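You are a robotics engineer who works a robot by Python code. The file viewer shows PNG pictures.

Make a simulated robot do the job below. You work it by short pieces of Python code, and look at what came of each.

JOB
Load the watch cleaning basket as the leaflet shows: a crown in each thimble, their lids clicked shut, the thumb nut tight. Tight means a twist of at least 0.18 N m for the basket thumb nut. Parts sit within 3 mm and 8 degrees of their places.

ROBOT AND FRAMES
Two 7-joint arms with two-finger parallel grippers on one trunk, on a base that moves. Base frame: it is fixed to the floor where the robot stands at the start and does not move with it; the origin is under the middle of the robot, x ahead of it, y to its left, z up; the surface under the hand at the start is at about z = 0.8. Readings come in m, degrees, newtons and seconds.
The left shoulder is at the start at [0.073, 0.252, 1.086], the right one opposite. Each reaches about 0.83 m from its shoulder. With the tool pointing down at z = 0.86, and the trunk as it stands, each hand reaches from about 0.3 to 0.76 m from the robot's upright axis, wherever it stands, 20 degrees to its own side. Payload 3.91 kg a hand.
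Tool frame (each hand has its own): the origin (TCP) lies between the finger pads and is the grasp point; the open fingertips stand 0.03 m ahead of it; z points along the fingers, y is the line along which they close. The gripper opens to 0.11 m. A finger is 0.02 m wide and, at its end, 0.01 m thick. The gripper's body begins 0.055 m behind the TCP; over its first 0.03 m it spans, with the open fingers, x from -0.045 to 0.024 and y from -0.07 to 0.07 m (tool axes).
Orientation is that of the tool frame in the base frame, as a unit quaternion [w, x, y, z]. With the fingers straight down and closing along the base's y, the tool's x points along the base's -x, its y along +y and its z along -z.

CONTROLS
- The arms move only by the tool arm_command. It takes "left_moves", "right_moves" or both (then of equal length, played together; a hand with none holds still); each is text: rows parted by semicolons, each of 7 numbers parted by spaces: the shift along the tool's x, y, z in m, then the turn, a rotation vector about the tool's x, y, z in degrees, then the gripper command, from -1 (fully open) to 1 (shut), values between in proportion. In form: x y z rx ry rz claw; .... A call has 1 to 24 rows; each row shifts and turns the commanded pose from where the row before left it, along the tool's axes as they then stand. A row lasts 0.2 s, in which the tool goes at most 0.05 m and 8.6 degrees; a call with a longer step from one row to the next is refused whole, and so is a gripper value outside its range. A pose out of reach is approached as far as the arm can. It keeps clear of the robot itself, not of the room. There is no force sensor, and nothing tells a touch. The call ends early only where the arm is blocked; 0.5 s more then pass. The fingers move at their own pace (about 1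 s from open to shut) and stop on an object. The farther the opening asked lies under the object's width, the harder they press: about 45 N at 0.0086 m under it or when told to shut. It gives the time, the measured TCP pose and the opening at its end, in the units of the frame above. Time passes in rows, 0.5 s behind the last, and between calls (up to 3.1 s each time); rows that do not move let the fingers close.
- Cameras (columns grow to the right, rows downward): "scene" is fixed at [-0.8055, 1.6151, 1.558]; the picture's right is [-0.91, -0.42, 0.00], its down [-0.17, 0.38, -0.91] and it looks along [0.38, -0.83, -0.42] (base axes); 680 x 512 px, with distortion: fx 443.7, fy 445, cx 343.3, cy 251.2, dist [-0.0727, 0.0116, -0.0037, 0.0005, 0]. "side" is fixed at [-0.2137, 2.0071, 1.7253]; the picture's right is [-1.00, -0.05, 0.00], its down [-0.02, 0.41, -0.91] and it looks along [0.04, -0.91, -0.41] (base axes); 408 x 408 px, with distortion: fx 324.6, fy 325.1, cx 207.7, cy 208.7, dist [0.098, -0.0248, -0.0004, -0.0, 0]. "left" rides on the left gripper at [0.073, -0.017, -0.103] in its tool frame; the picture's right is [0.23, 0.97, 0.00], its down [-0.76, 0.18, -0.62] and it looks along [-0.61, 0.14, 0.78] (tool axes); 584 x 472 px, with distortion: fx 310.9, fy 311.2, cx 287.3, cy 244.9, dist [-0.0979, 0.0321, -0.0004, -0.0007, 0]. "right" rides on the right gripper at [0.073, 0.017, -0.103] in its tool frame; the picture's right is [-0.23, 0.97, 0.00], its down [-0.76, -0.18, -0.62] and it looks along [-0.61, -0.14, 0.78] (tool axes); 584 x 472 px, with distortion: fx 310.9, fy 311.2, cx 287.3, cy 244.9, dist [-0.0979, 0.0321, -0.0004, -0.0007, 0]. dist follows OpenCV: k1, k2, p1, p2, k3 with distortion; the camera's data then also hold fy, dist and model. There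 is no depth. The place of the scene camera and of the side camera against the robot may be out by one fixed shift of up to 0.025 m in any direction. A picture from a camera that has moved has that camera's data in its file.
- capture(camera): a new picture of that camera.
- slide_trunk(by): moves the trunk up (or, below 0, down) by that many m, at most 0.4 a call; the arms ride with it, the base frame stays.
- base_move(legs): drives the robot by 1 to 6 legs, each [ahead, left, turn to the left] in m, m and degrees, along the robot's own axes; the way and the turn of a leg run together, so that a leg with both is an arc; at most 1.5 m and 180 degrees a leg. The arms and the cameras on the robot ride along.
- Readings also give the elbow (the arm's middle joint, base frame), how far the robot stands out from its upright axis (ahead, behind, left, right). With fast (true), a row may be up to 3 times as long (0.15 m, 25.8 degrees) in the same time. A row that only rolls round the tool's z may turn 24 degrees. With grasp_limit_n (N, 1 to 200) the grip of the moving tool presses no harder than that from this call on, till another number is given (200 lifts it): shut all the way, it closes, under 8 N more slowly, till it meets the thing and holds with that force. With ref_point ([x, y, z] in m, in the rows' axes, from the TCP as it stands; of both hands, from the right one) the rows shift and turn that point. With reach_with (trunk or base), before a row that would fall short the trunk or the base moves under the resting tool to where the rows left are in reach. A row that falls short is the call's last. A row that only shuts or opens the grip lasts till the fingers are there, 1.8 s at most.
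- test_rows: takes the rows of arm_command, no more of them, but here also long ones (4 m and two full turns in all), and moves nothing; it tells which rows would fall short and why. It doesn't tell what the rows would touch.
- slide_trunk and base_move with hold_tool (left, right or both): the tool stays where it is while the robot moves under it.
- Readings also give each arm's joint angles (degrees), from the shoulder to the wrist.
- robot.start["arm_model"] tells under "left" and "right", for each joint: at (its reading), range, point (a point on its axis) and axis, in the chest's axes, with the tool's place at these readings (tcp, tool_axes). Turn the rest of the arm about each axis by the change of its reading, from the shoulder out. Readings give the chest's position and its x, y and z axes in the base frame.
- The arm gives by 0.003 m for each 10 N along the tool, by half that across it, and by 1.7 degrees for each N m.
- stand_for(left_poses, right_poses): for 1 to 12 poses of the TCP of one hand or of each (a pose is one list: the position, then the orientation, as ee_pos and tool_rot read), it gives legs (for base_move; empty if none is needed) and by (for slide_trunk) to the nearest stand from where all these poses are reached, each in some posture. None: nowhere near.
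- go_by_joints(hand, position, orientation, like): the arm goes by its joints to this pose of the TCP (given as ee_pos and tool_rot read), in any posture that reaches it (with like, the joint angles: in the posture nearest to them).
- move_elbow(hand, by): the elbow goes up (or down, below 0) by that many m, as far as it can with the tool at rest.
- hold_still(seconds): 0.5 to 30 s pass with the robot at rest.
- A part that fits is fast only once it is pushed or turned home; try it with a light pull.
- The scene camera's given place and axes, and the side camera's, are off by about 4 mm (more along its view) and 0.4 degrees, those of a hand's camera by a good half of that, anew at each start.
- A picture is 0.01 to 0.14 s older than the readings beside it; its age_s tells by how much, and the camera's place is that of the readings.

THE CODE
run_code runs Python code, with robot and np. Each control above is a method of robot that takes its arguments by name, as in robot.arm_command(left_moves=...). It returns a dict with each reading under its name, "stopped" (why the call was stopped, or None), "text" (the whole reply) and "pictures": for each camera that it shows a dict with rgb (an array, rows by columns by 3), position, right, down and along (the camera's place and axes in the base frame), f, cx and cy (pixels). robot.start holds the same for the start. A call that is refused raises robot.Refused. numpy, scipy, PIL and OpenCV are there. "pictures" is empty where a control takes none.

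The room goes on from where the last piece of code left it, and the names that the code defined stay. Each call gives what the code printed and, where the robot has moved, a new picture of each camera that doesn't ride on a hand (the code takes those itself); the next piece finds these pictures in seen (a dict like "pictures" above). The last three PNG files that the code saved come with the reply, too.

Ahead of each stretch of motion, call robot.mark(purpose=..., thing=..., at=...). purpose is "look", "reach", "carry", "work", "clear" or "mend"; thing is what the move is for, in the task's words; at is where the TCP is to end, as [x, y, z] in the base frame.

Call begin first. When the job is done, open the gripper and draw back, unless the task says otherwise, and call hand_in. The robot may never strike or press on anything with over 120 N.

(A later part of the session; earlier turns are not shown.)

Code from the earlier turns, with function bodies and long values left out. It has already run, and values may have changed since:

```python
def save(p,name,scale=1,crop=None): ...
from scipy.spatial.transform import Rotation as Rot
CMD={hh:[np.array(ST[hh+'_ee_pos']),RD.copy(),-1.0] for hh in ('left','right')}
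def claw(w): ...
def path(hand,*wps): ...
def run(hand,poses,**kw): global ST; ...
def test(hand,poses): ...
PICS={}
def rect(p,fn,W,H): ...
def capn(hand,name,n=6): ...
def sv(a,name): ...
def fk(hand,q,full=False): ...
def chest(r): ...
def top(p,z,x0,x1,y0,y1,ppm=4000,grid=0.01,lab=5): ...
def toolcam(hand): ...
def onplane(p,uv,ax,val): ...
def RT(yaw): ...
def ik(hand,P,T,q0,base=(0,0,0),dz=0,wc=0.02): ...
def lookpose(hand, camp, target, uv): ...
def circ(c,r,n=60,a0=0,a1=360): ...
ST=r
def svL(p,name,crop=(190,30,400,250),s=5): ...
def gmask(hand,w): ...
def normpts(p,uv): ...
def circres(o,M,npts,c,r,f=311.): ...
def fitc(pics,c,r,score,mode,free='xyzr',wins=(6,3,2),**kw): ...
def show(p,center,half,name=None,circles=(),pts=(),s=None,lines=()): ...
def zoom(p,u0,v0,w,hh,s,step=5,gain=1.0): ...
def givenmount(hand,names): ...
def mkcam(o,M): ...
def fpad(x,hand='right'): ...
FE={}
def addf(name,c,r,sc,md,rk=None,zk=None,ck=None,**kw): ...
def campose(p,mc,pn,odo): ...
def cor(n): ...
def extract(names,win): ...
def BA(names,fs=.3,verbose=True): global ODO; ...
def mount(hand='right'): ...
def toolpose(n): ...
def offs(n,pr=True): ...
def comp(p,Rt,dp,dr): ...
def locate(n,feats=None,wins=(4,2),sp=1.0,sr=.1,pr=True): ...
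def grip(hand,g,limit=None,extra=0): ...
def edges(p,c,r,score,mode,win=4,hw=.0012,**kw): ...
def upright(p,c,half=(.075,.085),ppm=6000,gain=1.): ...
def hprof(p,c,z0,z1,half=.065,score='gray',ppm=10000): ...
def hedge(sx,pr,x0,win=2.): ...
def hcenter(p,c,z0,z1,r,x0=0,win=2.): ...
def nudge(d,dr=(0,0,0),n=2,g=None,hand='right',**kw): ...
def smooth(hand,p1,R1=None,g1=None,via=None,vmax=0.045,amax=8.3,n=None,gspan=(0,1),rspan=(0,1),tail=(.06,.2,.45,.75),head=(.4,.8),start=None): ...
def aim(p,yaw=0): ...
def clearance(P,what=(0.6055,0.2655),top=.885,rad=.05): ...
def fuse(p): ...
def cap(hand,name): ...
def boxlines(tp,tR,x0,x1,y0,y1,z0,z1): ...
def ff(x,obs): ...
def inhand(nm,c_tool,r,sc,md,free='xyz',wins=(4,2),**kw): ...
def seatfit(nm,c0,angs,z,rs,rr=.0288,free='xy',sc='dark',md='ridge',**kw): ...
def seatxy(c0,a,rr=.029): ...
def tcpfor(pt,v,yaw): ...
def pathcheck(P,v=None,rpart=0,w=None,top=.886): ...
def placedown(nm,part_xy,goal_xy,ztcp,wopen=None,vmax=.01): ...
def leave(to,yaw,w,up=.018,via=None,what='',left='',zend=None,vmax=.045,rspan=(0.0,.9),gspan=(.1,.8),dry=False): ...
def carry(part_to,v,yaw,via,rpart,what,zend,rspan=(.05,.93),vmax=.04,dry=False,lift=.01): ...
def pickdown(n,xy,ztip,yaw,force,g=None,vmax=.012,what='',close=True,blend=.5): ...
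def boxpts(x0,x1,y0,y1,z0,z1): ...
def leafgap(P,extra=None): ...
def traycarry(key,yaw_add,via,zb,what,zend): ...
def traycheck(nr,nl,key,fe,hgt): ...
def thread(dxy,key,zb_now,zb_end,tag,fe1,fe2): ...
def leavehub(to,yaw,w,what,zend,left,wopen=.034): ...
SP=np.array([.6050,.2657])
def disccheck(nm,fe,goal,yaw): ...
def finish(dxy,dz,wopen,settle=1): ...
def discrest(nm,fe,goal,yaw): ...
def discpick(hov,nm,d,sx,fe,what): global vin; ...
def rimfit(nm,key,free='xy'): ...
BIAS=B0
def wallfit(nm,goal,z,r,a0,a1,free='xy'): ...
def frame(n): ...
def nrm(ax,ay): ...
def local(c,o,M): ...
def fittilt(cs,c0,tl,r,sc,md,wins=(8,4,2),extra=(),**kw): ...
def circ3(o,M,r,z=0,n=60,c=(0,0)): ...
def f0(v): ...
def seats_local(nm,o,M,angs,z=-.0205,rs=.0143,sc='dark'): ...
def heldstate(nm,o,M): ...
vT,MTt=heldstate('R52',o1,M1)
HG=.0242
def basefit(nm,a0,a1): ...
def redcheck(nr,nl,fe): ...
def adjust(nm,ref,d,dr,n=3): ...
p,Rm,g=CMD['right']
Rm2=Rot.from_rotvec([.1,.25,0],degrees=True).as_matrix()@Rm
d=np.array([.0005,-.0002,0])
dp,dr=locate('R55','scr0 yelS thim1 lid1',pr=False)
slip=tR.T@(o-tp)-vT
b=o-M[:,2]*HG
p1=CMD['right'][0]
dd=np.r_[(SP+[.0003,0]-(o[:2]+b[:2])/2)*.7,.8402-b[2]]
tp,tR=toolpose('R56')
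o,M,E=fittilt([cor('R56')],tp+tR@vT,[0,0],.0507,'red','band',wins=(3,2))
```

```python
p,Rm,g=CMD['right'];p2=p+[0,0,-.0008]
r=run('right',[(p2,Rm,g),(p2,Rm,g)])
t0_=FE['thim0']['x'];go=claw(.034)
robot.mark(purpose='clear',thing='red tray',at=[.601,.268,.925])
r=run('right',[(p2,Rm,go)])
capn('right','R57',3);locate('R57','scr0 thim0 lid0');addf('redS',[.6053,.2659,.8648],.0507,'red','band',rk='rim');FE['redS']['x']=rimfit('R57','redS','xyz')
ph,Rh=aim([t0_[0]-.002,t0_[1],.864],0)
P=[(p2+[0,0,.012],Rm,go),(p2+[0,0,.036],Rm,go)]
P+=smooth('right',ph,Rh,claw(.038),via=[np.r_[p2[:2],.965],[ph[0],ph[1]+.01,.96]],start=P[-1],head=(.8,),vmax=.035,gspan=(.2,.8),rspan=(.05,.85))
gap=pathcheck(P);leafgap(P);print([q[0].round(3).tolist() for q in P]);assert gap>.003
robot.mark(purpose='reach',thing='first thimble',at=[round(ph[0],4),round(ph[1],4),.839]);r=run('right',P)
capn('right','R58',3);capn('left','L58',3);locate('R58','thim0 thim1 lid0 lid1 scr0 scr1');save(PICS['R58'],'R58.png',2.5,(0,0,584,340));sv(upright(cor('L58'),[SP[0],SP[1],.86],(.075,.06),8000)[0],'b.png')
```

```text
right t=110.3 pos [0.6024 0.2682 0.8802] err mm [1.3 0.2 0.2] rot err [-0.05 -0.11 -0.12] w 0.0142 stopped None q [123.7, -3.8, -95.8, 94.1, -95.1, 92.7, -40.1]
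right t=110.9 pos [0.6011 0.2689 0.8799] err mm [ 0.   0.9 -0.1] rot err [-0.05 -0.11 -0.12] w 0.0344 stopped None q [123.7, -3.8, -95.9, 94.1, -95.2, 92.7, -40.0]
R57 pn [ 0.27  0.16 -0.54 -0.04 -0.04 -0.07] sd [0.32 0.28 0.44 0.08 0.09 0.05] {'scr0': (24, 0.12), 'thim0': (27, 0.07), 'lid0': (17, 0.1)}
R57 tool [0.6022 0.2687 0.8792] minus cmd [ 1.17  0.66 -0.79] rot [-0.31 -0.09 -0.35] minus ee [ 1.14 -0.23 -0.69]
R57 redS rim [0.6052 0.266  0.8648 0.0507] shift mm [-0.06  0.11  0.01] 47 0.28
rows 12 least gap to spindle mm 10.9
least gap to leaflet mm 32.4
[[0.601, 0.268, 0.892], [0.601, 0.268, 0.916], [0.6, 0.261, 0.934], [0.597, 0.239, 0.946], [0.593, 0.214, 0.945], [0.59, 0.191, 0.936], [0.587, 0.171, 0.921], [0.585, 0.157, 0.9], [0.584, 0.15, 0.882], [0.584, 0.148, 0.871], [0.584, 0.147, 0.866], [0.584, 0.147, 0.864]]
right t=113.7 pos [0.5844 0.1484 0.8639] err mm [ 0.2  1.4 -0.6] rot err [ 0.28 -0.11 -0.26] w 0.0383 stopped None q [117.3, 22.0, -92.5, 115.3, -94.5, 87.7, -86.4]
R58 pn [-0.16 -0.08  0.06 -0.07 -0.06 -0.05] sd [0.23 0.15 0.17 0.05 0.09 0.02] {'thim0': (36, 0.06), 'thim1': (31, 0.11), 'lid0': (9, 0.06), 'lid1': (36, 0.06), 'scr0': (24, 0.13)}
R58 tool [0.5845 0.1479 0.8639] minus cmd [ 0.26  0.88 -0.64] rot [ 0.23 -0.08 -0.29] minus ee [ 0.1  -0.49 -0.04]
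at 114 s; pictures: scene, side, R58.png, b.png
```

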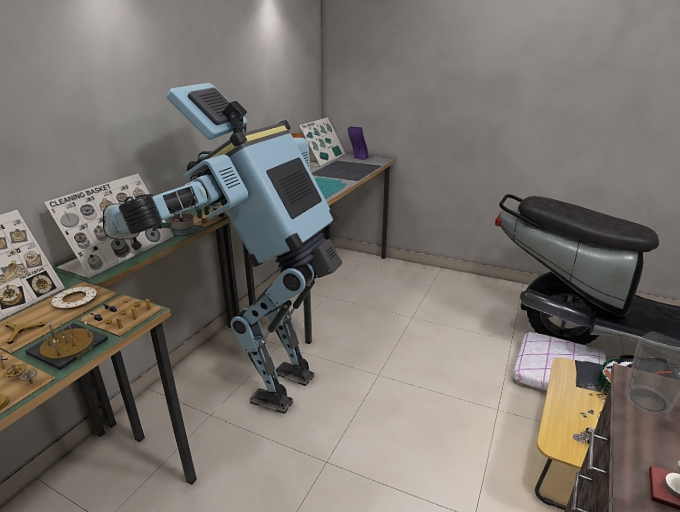

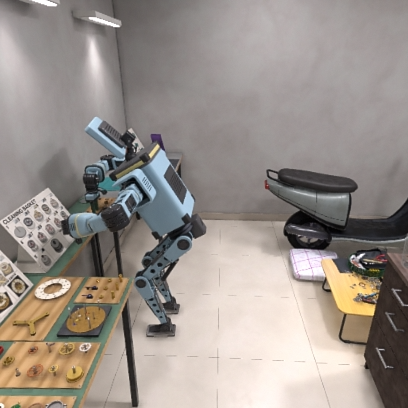

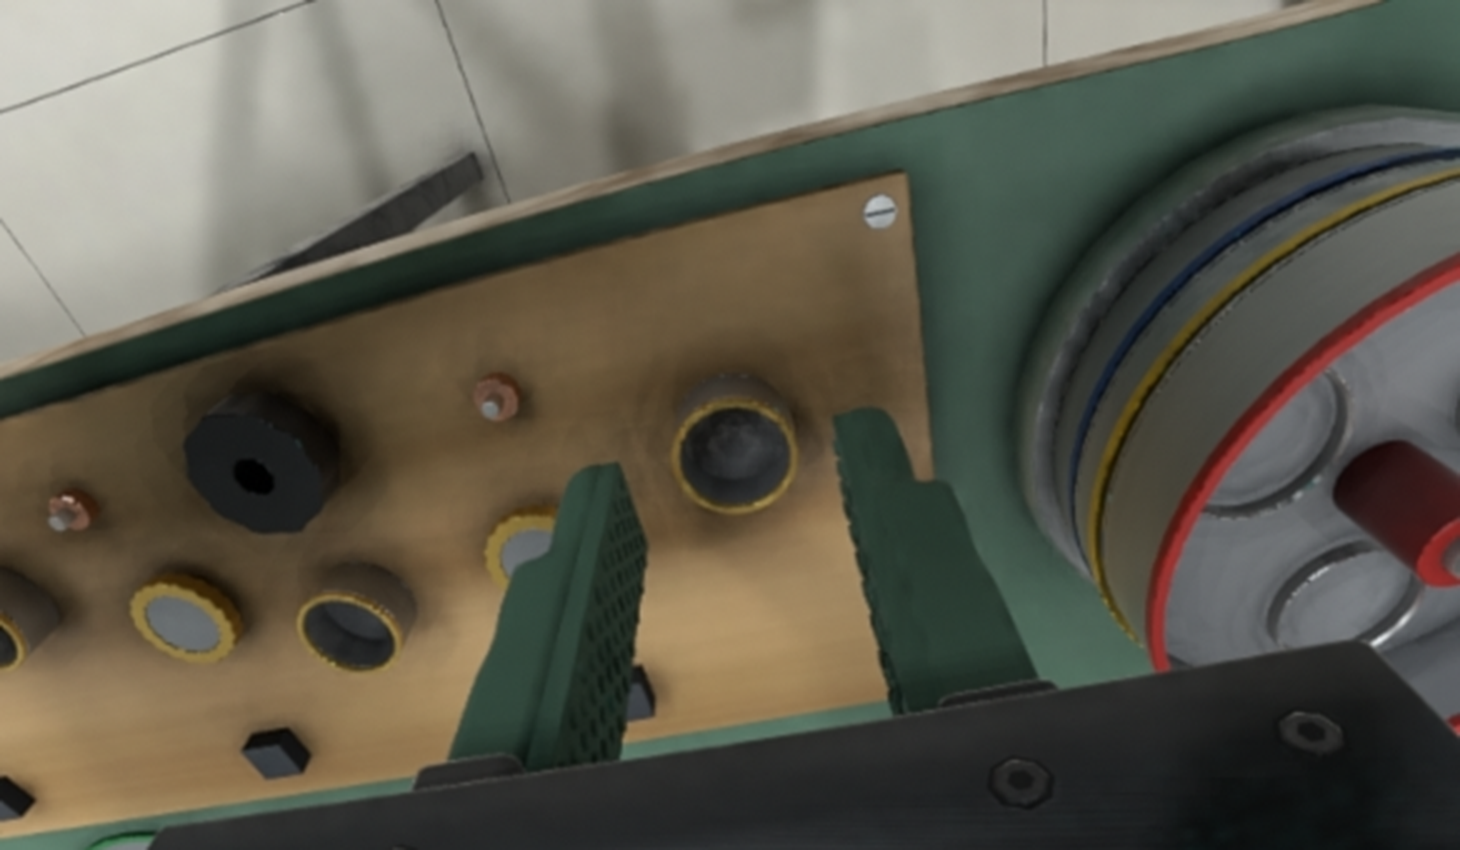

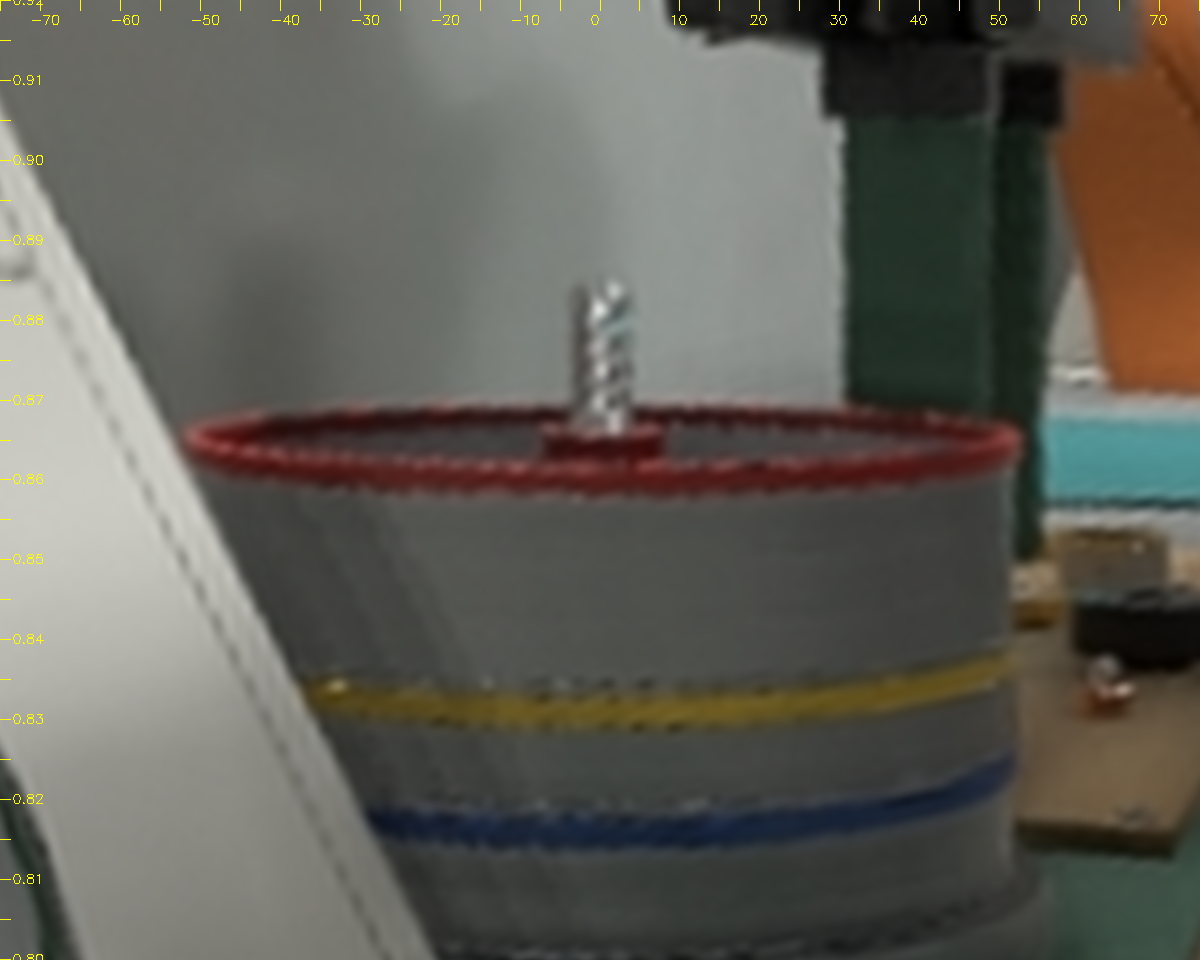

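```python
rS=FE['redS']['x'];THK=dict(n=36,hw=.0008)
def stackcheck(P,v=None,rpart=0,hbot=.03,top=.8665):
    """least height of fingertips/part over the stack's rim while they are above the stack's outline"""
    best=9;prev=CMD['right']
    for q in P:
        for t in np.linspace(0,1,6):
            p=prev[0]*(1-t)+q[0]*t;d=np.hypot(*(p[:2]-SP))
            if d<.053+.034 and d>.034: best=min(best,p[2]-max(hbot,.03)-top)
        prev=q
    print('least height over the rim mm',round(best*1000,1));return best
def carry2(part_to,v,yaw,via,rpart,hbot,what,zend,bias=None,lift=(.008,.028),vmax=.04,rspan=(.0,.93)):
    global BIAS
    B0=BIAS.copy()
    if bias is not None: BIAS=np.array(bias)
    pt=tcpfor(part_to,v,yaw);ph,Rh=aim(pt,yaw);BIAS=B0;p0,Rm,g=CMD['right']
    P0=[(p0+[0,0,l],Rm,g) for l in lift]
    P=P0+smooth('right',ph,Rh,via=via,vmax=vmax,rspan=rspan,start=P0[-1],head=(.7,));gap=pathcheck(P,v,rpart,ST['right_width']);hh=stackcheck(P,hbot=hbot);lg=leafgap(P);print([q[0].round(3).tolist() for q in P])
    assert gap>.003 and hh>.004 and lg>.006
    robot.mark(purpose='carry',thing=what,at=[round(pt[0],4),round(pt[1],4),round(zend,4)])
    return run('right',P)
r=pickdown('R58',[t0_[0]-.002,t0_[1]],0.8100,0,14,g=claw(.036),what='first thimble')
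capn('right','R59',3);locate('R59','thim1 lid0 lid1 scr0 redS');x,vin,_=inhand('R59',[-.002,0,.02],.01224,'yel','band',free='xy',**THK);tp,tR=toolpose('R59');zpick=tp[2]
x,vin,_=inhand('R59',[-.002,0,tp[2]-t0_[2]],.01224,'yel','band',free='xy',**THK)
assert abs(r['right_width']-.025)<.0025
p0=CMD['right'][0];goal=seatxy(rS,.3)
r=carry2(np.r_[goal,.889],vin,0,[p0+[0,0,.10],[.65,.22,.935]],.013,.036,'first thimble',.878)
capn('right','R60',3);locate('R60','redS scr0 scr1 lid0');x,v_,_=inhand('R60',vin,.01224,'yel','band',free='xy',**THK);save(PICS['R60'],'R60.png',2.5,(0,0,584,340))
ss=seatfit('R60',rS,(120,240),.8445,.0143,free='xyr');ss=seatfit('R60',rS,(120,240),.8457,.0148,free='xyr',sc='gray')
```

```text
right t=115.7 pos [0.5837 0.1494 0.8386] err mm [-0.7  2.5 -1.2] rot err [ 0.37 -0.04 -0.34] w 0.0247 stopped None q [115.0, 21.8, -94.4, 114.5, -97.5, 86.1, -86.8]
R59 pn [ 0.75 -0.85  0.03  0.01 -0.03 -0.01] sd [0.2  0.13 0.18 0.05 0.09 0.02] {'thim1': (36, 0.09), 'lid0': (18, 0.08), 'lid1': (36, 0.08), 'scr0': (24, 0.16)}
R59 tool [0.5852 0.1481 0.8394] minus cmd [ 0.83  1.18 -0.35] rot [ 0.31 -0.03 -0.31] minus ee [ 1.49 -1.28  0.82]
R59 part [0.5865 0.1482 0.8194 0.0122] pts 18 rms 0.06 in tool mm [-1.26  0.06 20.  ]
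R59 part [0.5867 0.1482 0.819  0.0122] pts 18 rms 0.09 in tool mm [-1.48 -0.03 20.38]
rows 10 least gap to spindle mm 11.7
least height over the rim mm 15.6
least gap to leaflet mm 22.3
[[0.584, 0.147, 0.848], [0.584, 0.147, 0.868], [0.587, 0.15, 0.89], [0.6, 0.166, 0.915], [0.616, 0.192, 0.926], [0.63, 0.221, 0.925], [0.635, 0.245, 0.919], [0.634, 0.258, 0.914], [0.633, 0.264, 0.911], [0.632, 0.265, 0.91]]
right t=118.0 pos [0.6341 0.2672 0.9085] err mm [ 1.8  1.7 -1.4] rot err [ 0.16  0.   -0.26] w 0.0246 stopped None q [121.7, 0.9, -89.1, 87.8, -89.0, 90.9, -93.0]
R60 pn [-0.2  -0.56 -0.05 -0.05  0.06 -0.01] sd [0.14 0.11 0.12 0.03 0.04 0.02] {'redS': (46, 0.12), 'scr0': (24, 0.08), 'scr1': (24, 0.1), 'lid0': (36, 0.04)}
R60 tool [0.6336 0.2662 0.9081] minus cmd [ 1.38  0.73 -1.75] rot [ 0.16  0.11 -0.25] minus ee [-0.46 -0.98 -0.36]
R60 part [0.6351 0.2664 0.8878 0.0122] pts 18 rms 0.16 in tool mm [-1.47  0.14 20.38]
R60 seat 120 [0.5901 0.2907 0.8445 0.0143] r 29.0 ang 121.5 72 0.27
R60 seat 240 [0.5907 0.2413 0.8445 0.0143] r 28.7 ang 239.6 60 0.24
R60 seat 120 [0.5911 0.2916 0.8457 0.014 ] r 29.3 ang 118.8 54 0.73
R60 seat 240 [0.5916 0.2404 0.8457 0.014 ] r 29.0 ang 242.0 59 0.31
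at 118 s; pictures: scene, side, R60.png
```

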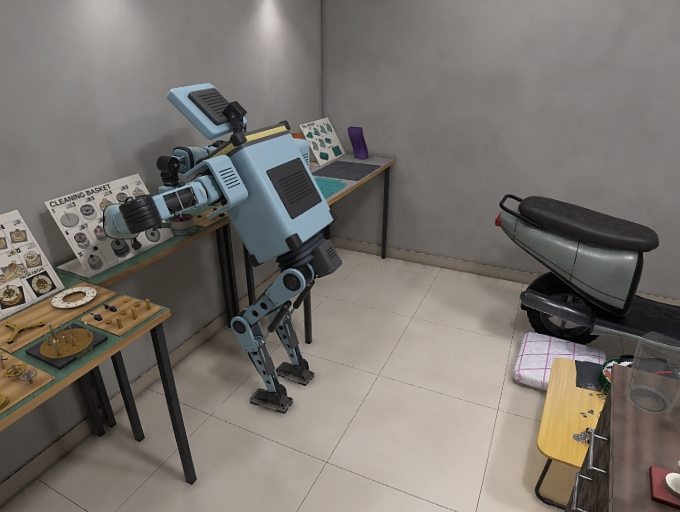

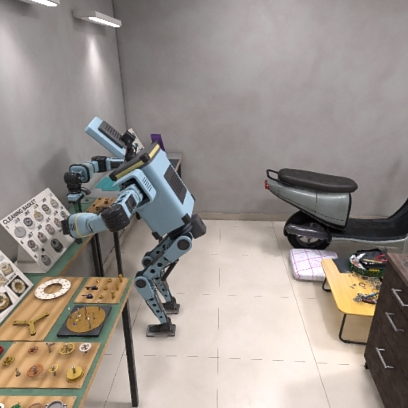

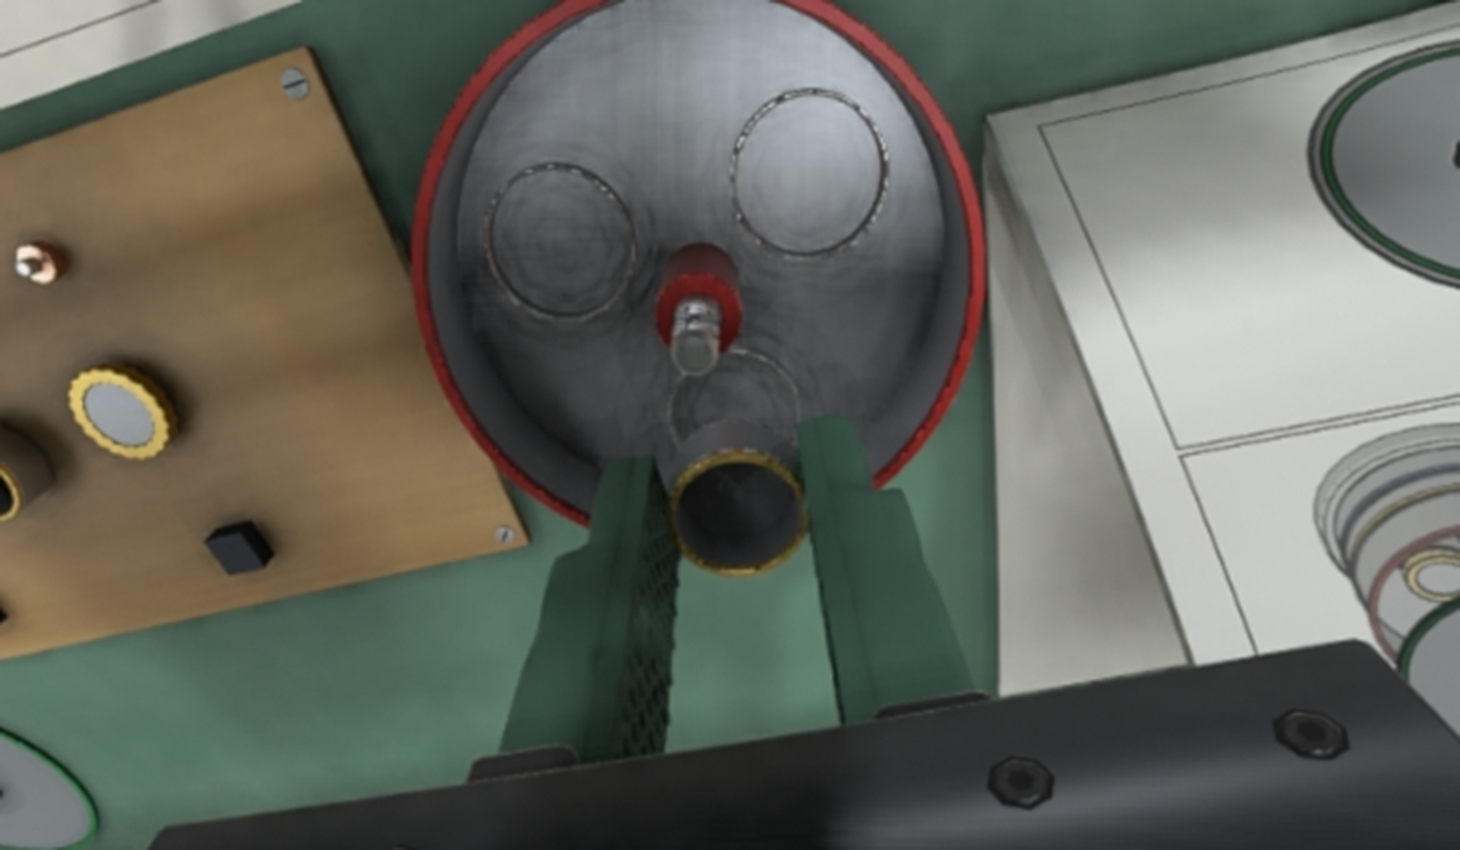

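```python
RA=0.5;ZF=.8423
def thimbleplace(n_hov,tag,ang,fe,wopen=.031):
    goal=seatxy(FE['redS']['x'],ang+RA);tp,tR=toolpose(n_hov);xm=tp+tR@vin;hb=zpick-.8043
    r=placedown(n_hov,xm[:2]*.8+goal*.2,goal,ZF+hb+.005)
    capn('right',tag,3);locate(tag,fe);tp,tR=toolpose(tag);x,v_,_=inhand(tag,vin,.01224,'yel','band',free='xy',**THK)
    xm=tp+tR@np.r_[vin[:2],hb];d=(goal-xm[:2])*1000;print('to go',d.round(2),'z',tp[2])
    assert np.hypot(*d)<2.5 and np.hypot(*(v_-vin)[:2])<.0008
    p,Rm,g=CMD['right'];p1=p+np.r_[d,0]/1000;dz=ZF+hb-tp[2]-.0002
    r=run('right',[(p1,Rm,g),(p1+[0,0,dz*.3],Rm,g),(p1+[0,0,dz*.75],Rm,g),(p1+[0,0,dz],Rm,g),(p1+[0,0,dz],Rm,g)])
    capn('right',tag+'b',2);dp,dr=locate(tag+'b',fe);tp,tR=toolpose(tag+'b');x,v_,_=inhand(tag+'b',vin,.01224,'yel','band',free='xy',**THK);print('bottom z',tp[2]-hb)
    assert tp[2]-hb<ZF+.0014 and np.hypot(*(v_-vin)[:2])<.0008,'stopped short'
    r=grip('right',claw(wopen))
    capn('right',tag+'c',3);locate(tag+'c',fe,pr=False);o=fitc([cor(tag+'c')],np.r_[goal,ZF+.0147],.01224,'yel','band',free='xyz',wins=(3,2),**THK);print('thimble',o[0],len(o[1][0]),round(o[2],2),'off',((o[0][:2]-goal)*1000).round(2))
    show(cor(tag+'c'),(290,180),90,'a.png',s=5,circles=[np.r_[goal,ZF+.003,.0146]])
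thimbleplace('R60','R61',0,'redS scr0 scr1 lid0')
```

```text
right t=119.2 pos [0.632  0.2665 0.8834] err mm [ 0.4  1.  -0.8] rot err [ 0.28  0.   -0.26] w 0.0246 stopped None q [119.6, 1.0, -90.8, 88.0, -91.1, 88.9, -92.9]
R61 pn [ 0.86  0.09  0.01 -0.13  0.16 -0.01] sd [0.11 0.09 0.1  0.03 0.04 0.02] {'redS': (48, 0.19), 'scr0': (24, 0.17), 'scr1': (24, 0.09), 'lid0': (36, 0.06)}
R61 tool [0.633  0.266  0.8835] minus cmd [ 1.42  0.45 -0.7 ] rot [ 0.15  0.07 -0.26] minus ee [ 1.01 -0.54  0.06]
R61 part [0.6345 0.2661 0.8631 0.0122] pts 18 rms 0.1 in tool mm [-1.48  0.09 20.39]
to go [-0.21  0.27] z 0.8834613798574692
right t=120.4 pos [0.6318 0.2664 0.8776] err mm [ 0.4  0.6 -0.3] rot err [ 0.28  0.   -0.26] w 0.0246 stopped None q [119.0, 0.9, -91.3, 87.9, -91.6, 88.4, -92.8]
R61b pn [ 0.43  0.57 -0.96 -0.11 -0.01 -0.01] sd [0.1  0.08 0.08 0.03 0.04 0.02] {'redS': (48, 0.12), 'scr0': (24, 0.1), 'scr1': (24, 0.14), 'lid0': (31, 0.06)}
R61b tool [0.6324 0.2665 0.8771] minus cmd [ 1.02  0.75 -0.86] rot [ 0.16 -0.05 -0.24] minus ee [ 0.6   0.13 -0.53]
R61b part [0.6339 0.2667 0.8567 0.0122] pts 18 rms 0.15 in tool mm [-1.46  0.13 20.39]
bottom z 0.841946480031917
right t=121.0 pos [0.6317 0.2666 0.8775] err mm [ 0.3  0.8 -0.4] rot err [ 0.28  0.   -0.26] w 0.0309 stopped None q [119.0, 0.9, -91.3, 87.9, -91.6, 88.4, -92.8]
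thimble [0.6342 0.2667 0.8557 0.0122] 28 0.14 off [-0.08  0.47]
at 121 s; pictures: scene, side, a.png
```

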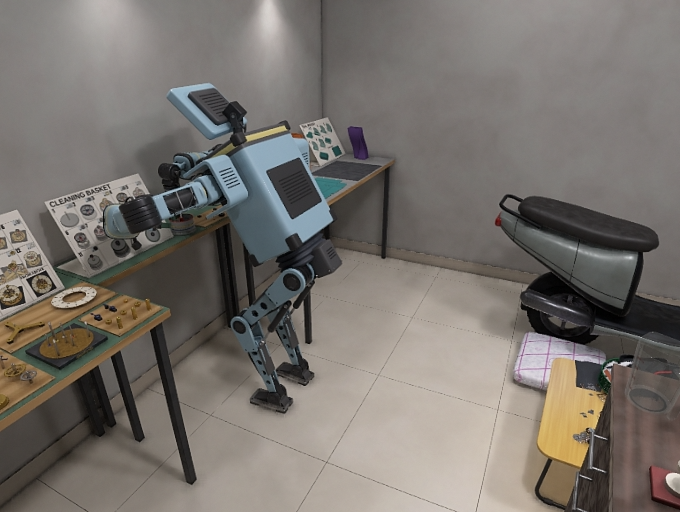

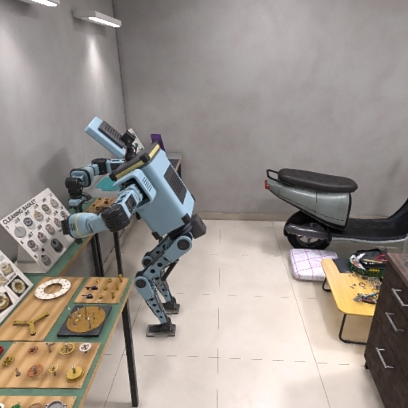

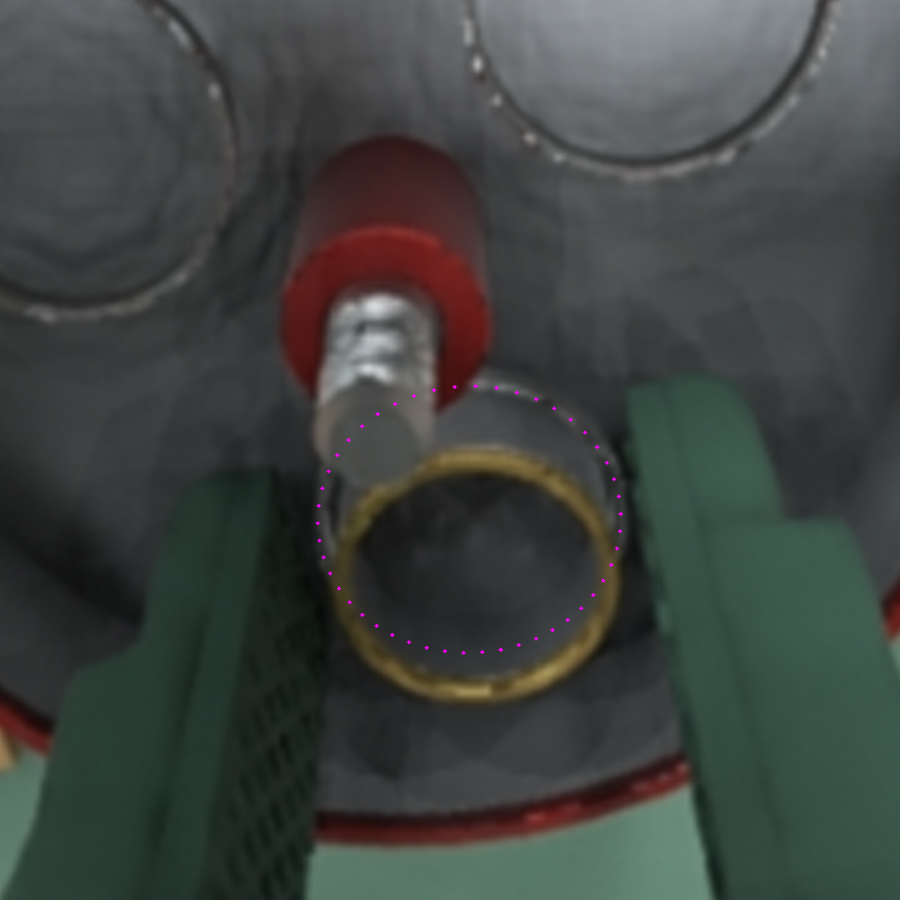

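```python
ZF=.8419
def leave2(to,yaw,w,via,what,zend,ztop=.908,vmax=.045,rspan=(0,.9),gspan=(.1,.8),ups=None):
    p,Rm,g=CMD['right'];ph,Rh=aim(to,yaw);up=max(ztop-p[2],.01)
    P0=[(p+[0,0,u],Rm,g) for u in (ups or (up*.3,up))]
    P=P0+smooth('right',ph,Rh,claw(w),via=via,start=P0[-1],head=(.7,),vmax=vmax,rspan=rspan,gspan=gspan)
    gap=pathcheck(P);hh=stackcheck(P);lg=leafgap(P);print([q[0].round(3).tolist() for q in P])
    assert gap>.003 and hh>.004 and lg>.006
    robot.mark(purpose='reach',thing=what,at=[round(to[0],4),round(to[1],4),round(zend,4)])
    return run('right',P)
t1_=FE['thim1']['x']
r=leave2([t1_[0]+.002,t1_[1],.864],0,.038,[[.642,.255,.93],[.615,.06,.92]],'second thimble',.839)
capn('right','R62',3);locate('R62','thim1 thim2 lid0 lid1 lid2 grn');save(PICS['R62'],'R62.png',2.5,(0,0,584,340))
```

```text
rows 11 least gap to spindle mm 13.3
least height over the rim mm 18.8
least gap to leaflet mm 9.4
[[0.631, 0.266, 0.887], [0.631, 0.266, 0.908], [0.634, 0.241, 0.917], [0.631, 0.202, 0.919], [0.628, 0.162, 0.916], [0.623, 0.124, 0.91], [0.619, 0.086, 0.899], [0.615, 0.06, 0.886], [0.613, 0.047, 0.874], [0.613, 0.044, 0.867], [0.613, 0.043, 0.864]]
right t=123.5 pos [0.6131 0.0436 0.8649] err mm [0.2 0.8 0.4] rot err [ 0.28  0.11 -0.26] w 0.0375 stopped None q [117.3, 39.8, -92.3, 119.0, -94.2, 87.2, -100.5]
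R62 pn [ 0.03 -0.27 -0.22  0.07  0.   -0.05] sd [0.21 0.11 0.11 0.03 0.08 0.02] {'thim1': (36, 0.09), 'thim2': (36, 0.1), 'lid0': (36, 0.11), 'lid1': (36, 0.09), 'lid2': (36, 0.06), 'grn': (7, 0.96)}
R62 tool [0.6135 0.0428 0.8644] minus cmd [ 0.62 -0.05 -0.06] rot [ 0.3   0.07 -0.26] minus ee [ 0.41 -0.83 -0.46]
at 124 s; pictures: scene, side, R62.png
```

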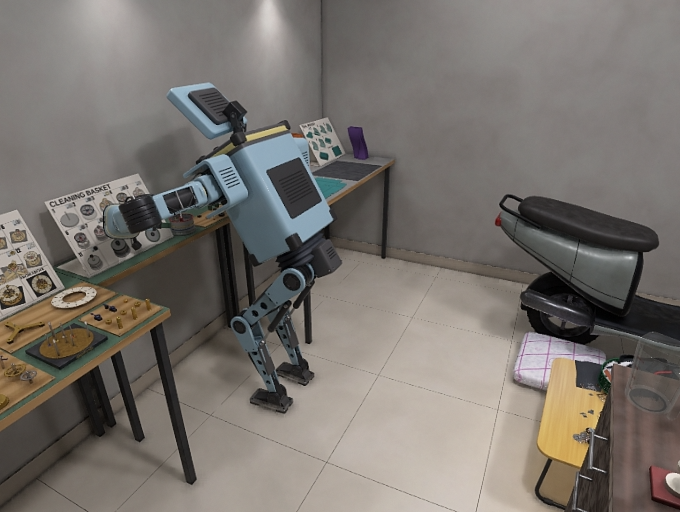

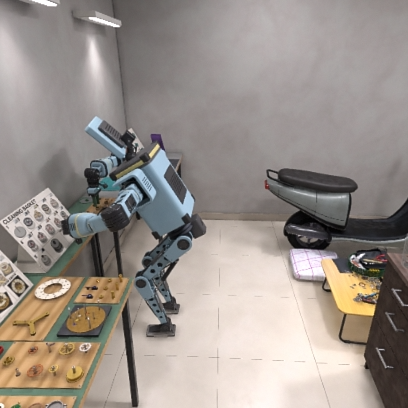

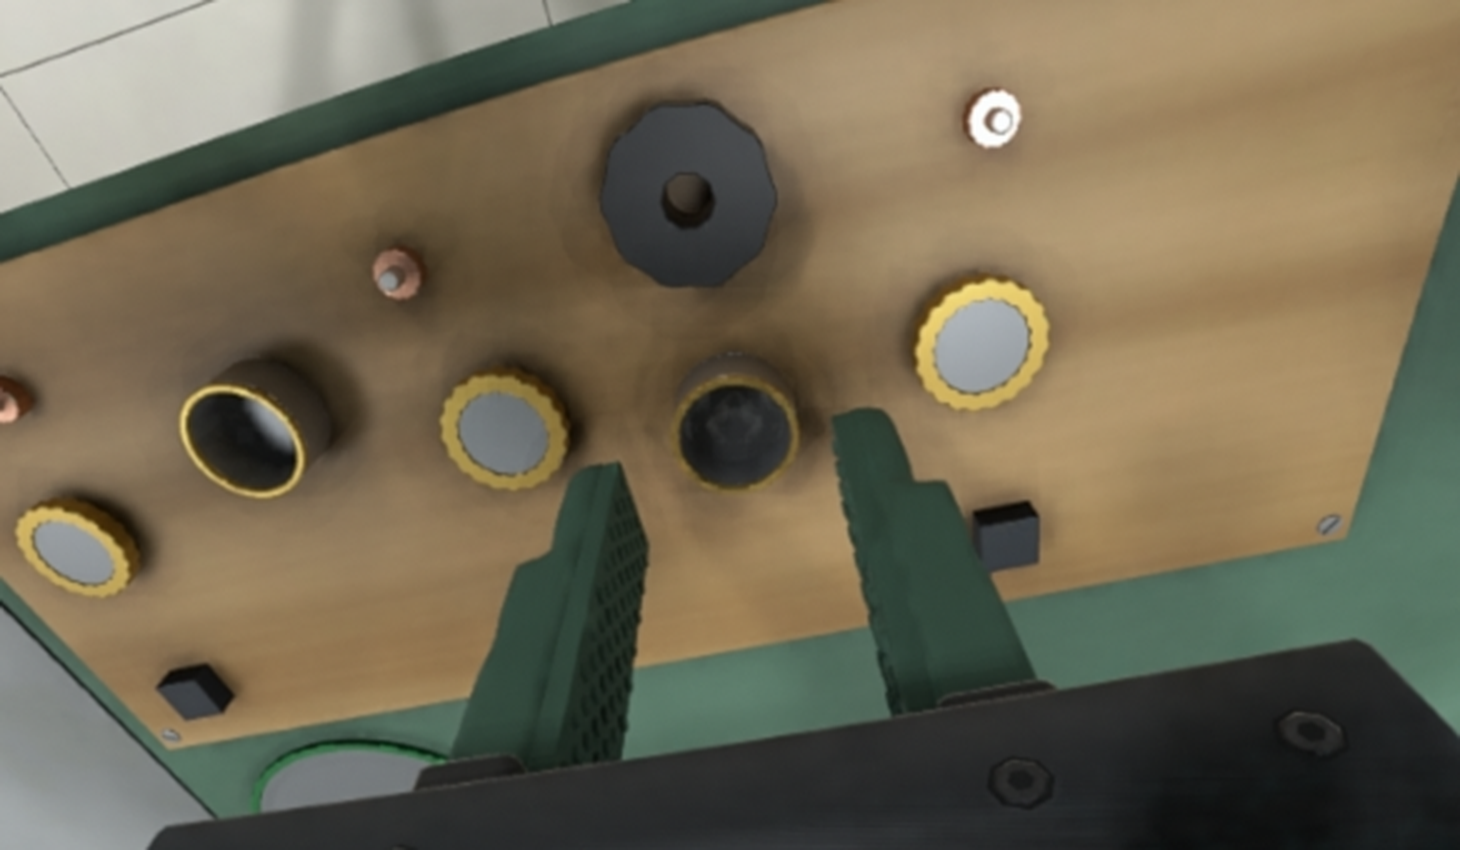

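```python
def thimblepick(hov,nm,t,sx,fe,what):
    global vin,zpick
    r=pickdown(hov,[t[0]+sx,t[1]],0.8100,0,14,g=claw(.034),what=what)
    capn('right',nm,3);locate(nm,fe);tp,tR=toolpose(nm);zpick=tp[2]
    x,vin,_=inhand(nm,[sx,0,tp[2]-t[2]],.01224,'yel','band',free='xy',**THK)
    assert abs(r['right_width']-.025)<.0025
thimblepick('R62','R63',t1_,.002,'thim2 lid0 lid1 lid2 scr1','second thimble')
p0=CMD['right'][0];goal=seatxy(rS,240+RA)
r=carry2(np.r_[goal,.889],vin,60,[p0+[0,0,.10],[.585,.20,.93]],.013,.036,'second thimble',.877)
capn('right','R64',3);locate('R64','redS scr0 scr1');x,v_,_=inhand('R64',vin,.01224,'yel','band',free='xy',**THK);save(PICS['R64'],'R64.png',2.5,(0,0,584,340));print((x[:2]-goal)*1000)
```

```text
right t=125.9 pos [0.6145 0.0446 0.8373] err mm [ 1.7  1.4 -2.2] rot err [-0.05 -0.08 -0.32] w 0.0243 stopped None q [114.8, 38.9, -94.0, 118.2, -97.7, 85.7, -100.2]
R63 pn [-0.39  0.14  1.28 -0.03  0.    0.02] sd [0.13 0.08 0.1  0.02 0.06 0.01] {'thim2': (36, 0.14), 'lid0': (36, 0.14), 'lid1': (36, 0.1), 'lid2': (16, 0.06), 'scr1': (24, 0.2)}
R63 tool [0.6139 0.0449 0.8391] minus cmd [ 1.1   1.69 -0.39] rot [-0.06 -0.05 -0.27] minus ee [-0.57  0.29  1.79]
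R63 part [0.6114 0.0448 0.819  0.0122] pts 17 rms 0.13 in tool mm [ 2.55  0.   20.06]
rows 13 least gap to spindle mm 12.5
least height over the rim mm 10.6
least gap to leaflet mm 93.1
[[0.613, 0.043, 0.847], [0.613, 0.043, 0.867], [0.612, 0.048, 0.886], [0.609, 0.067, 0.906], [0.605, 0.092, 0.917], [0.601, 0.119, 0.922], [0.597, 0.147, 0.924], [0.594, 0.175, 0.924], [0.591, 0.203, 0.92], [0.591, 0.224, 0.916], [0.591, 0.236, 0.912], [0.592, 0.241, 0.91], [0.592, 0.242, 0.91]]
right t=128.9 pos [0.5928 0.2442 0.9087] err mm [ 1.1  1.9 -0.9] rot err [0.09 0.16 0.26] w 0.0243 stopped None q [121.3, 5.5, -88.9, 100.1, -89.0, 91.0, -145.7]
R64 pn [ 0.32 -0.03  0.02 -0.17  0.1   0.01] sd [0.16 0.19 0.13 0.05 0.05 0.03] {'redS': (41, 0.11), 'scr0': (23, 0.09), 'scr1': (24, 0.15)}
R64 tool [0.5926 0.2432 0.9088] minus cmd [ 0.86  0.95 -0.8 ] rot [-0.07  0.22  0.17] minus ee [-0.21 -0.98  0.06]
R64 part [0.5911 0.241  0.8887 0.0122] pts 17 rms 0.14 in tool mm [ 2.57  0.13 20.06]
[0.1691 0.2483]
at 129 s; pictures: scene, side, R64.png
```

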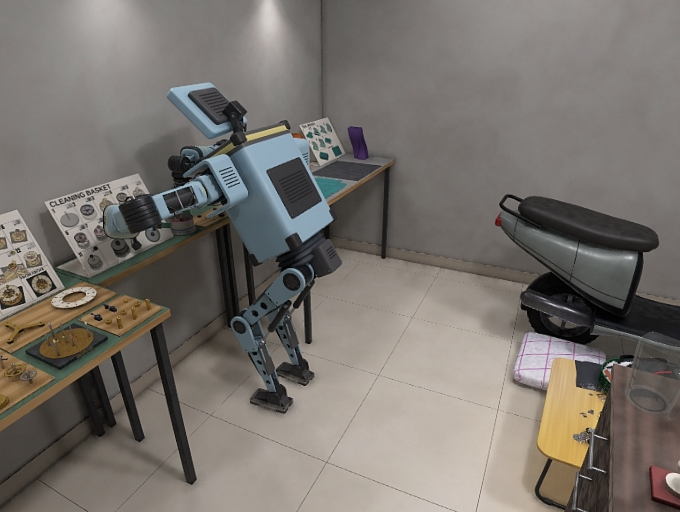

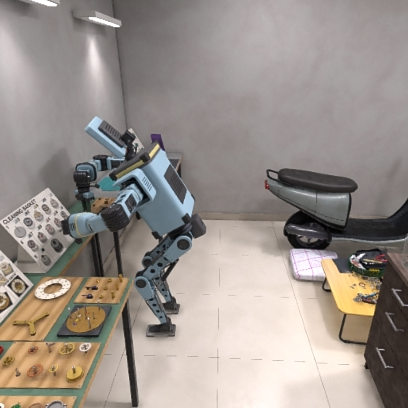

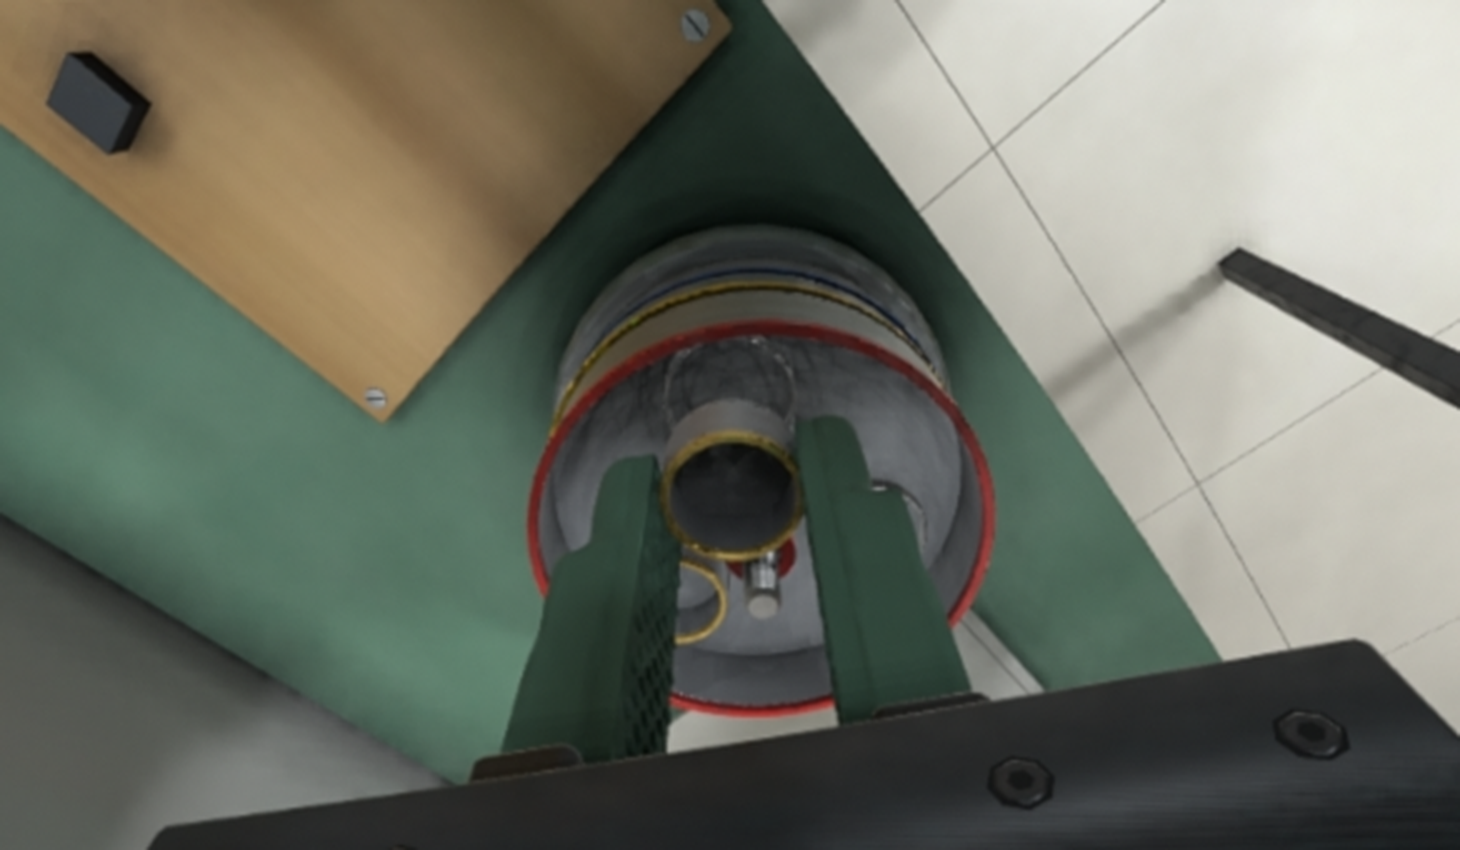

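```python
import inspect
thimbleplace('R64','R65',240,'redS scr0 scr1')
```

```text
right t=130.1 pos [0.5927 0.2436 0.8829] err mm [1.2 1.5 0.4] rot err [-0.01  0.1   0.26] w 0.0243 stopped None q [119.0, 5.5, -91.0, 100.0, -91.7, 89.1, -145.8]
R65 pn [ 0.24  0.49  0.6  -0.22  0.15 -0.  ] sd [0.12 0.16 0.11 0.05 0.04 0.03] {'redS': (37, 0.13), 'scr0': (19, 0.11), 'scr1': (24, 0.07)}
R65 tool [0.5931 0.2431 0.8827] minus cmd [1.59 0.97 0.25] rot [-0.07  0.18  0.14] minus ee [ 0.39 -0.52 -0.15]
R65 part [0.5916 0.2409 0.8627 0.0122] pts 17 rms 0.11 in tool mm [ 2.5   0.16 20.05]
to go [-0.76 -0.03] z 0.8827476301143287
right t=131.1 pos [0.5915 0.2435 0.8763] err mm [0.8 1.4 0.1] rot err [0.05 0.   0.26] w 0.0243 stopped None q [118.4, 5.5, -91.5, 100.2, -92.4, 88.6, -145.5]
R65b pn [ 1.32  0.54  0.46 -0.18  0.3   0.02] sd [0.12 0.15 0.11 0.05 0.04 0.03] {'redS': (37, 0.16), 'scr0': (24, 0.18), 'scr1': (24, 0.09)}
R65b tool [0.592  0.2432 0.8766] minus cmd [1.21 1.07 0.33] rot [-0.07  0.35  0.14] minus ee [ 0.45 -0.34  0.27]
R65b part [0.5904 0.241  0.8565 0.0122] pts 17 rms 0.14 in tool mm [ 2.54  0.23 20.06]
bottom z 0.8417792914874719
right t=131.7 pos [0.5914 0.2436 0.8761] err mm [ 0.7  1.5 -0.1] rot err [0.05 0.   0.11] w 0.0315 stopped None q [118.4, 5.5, -91.6, 100.2, -92.5, 88.6, -145.4]
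thimble [0.5907 0.2412 0.856  0.0122] 29 0.11 off [-0.27  0.47]
at 132 s; pictures: scene, side, a.png
```

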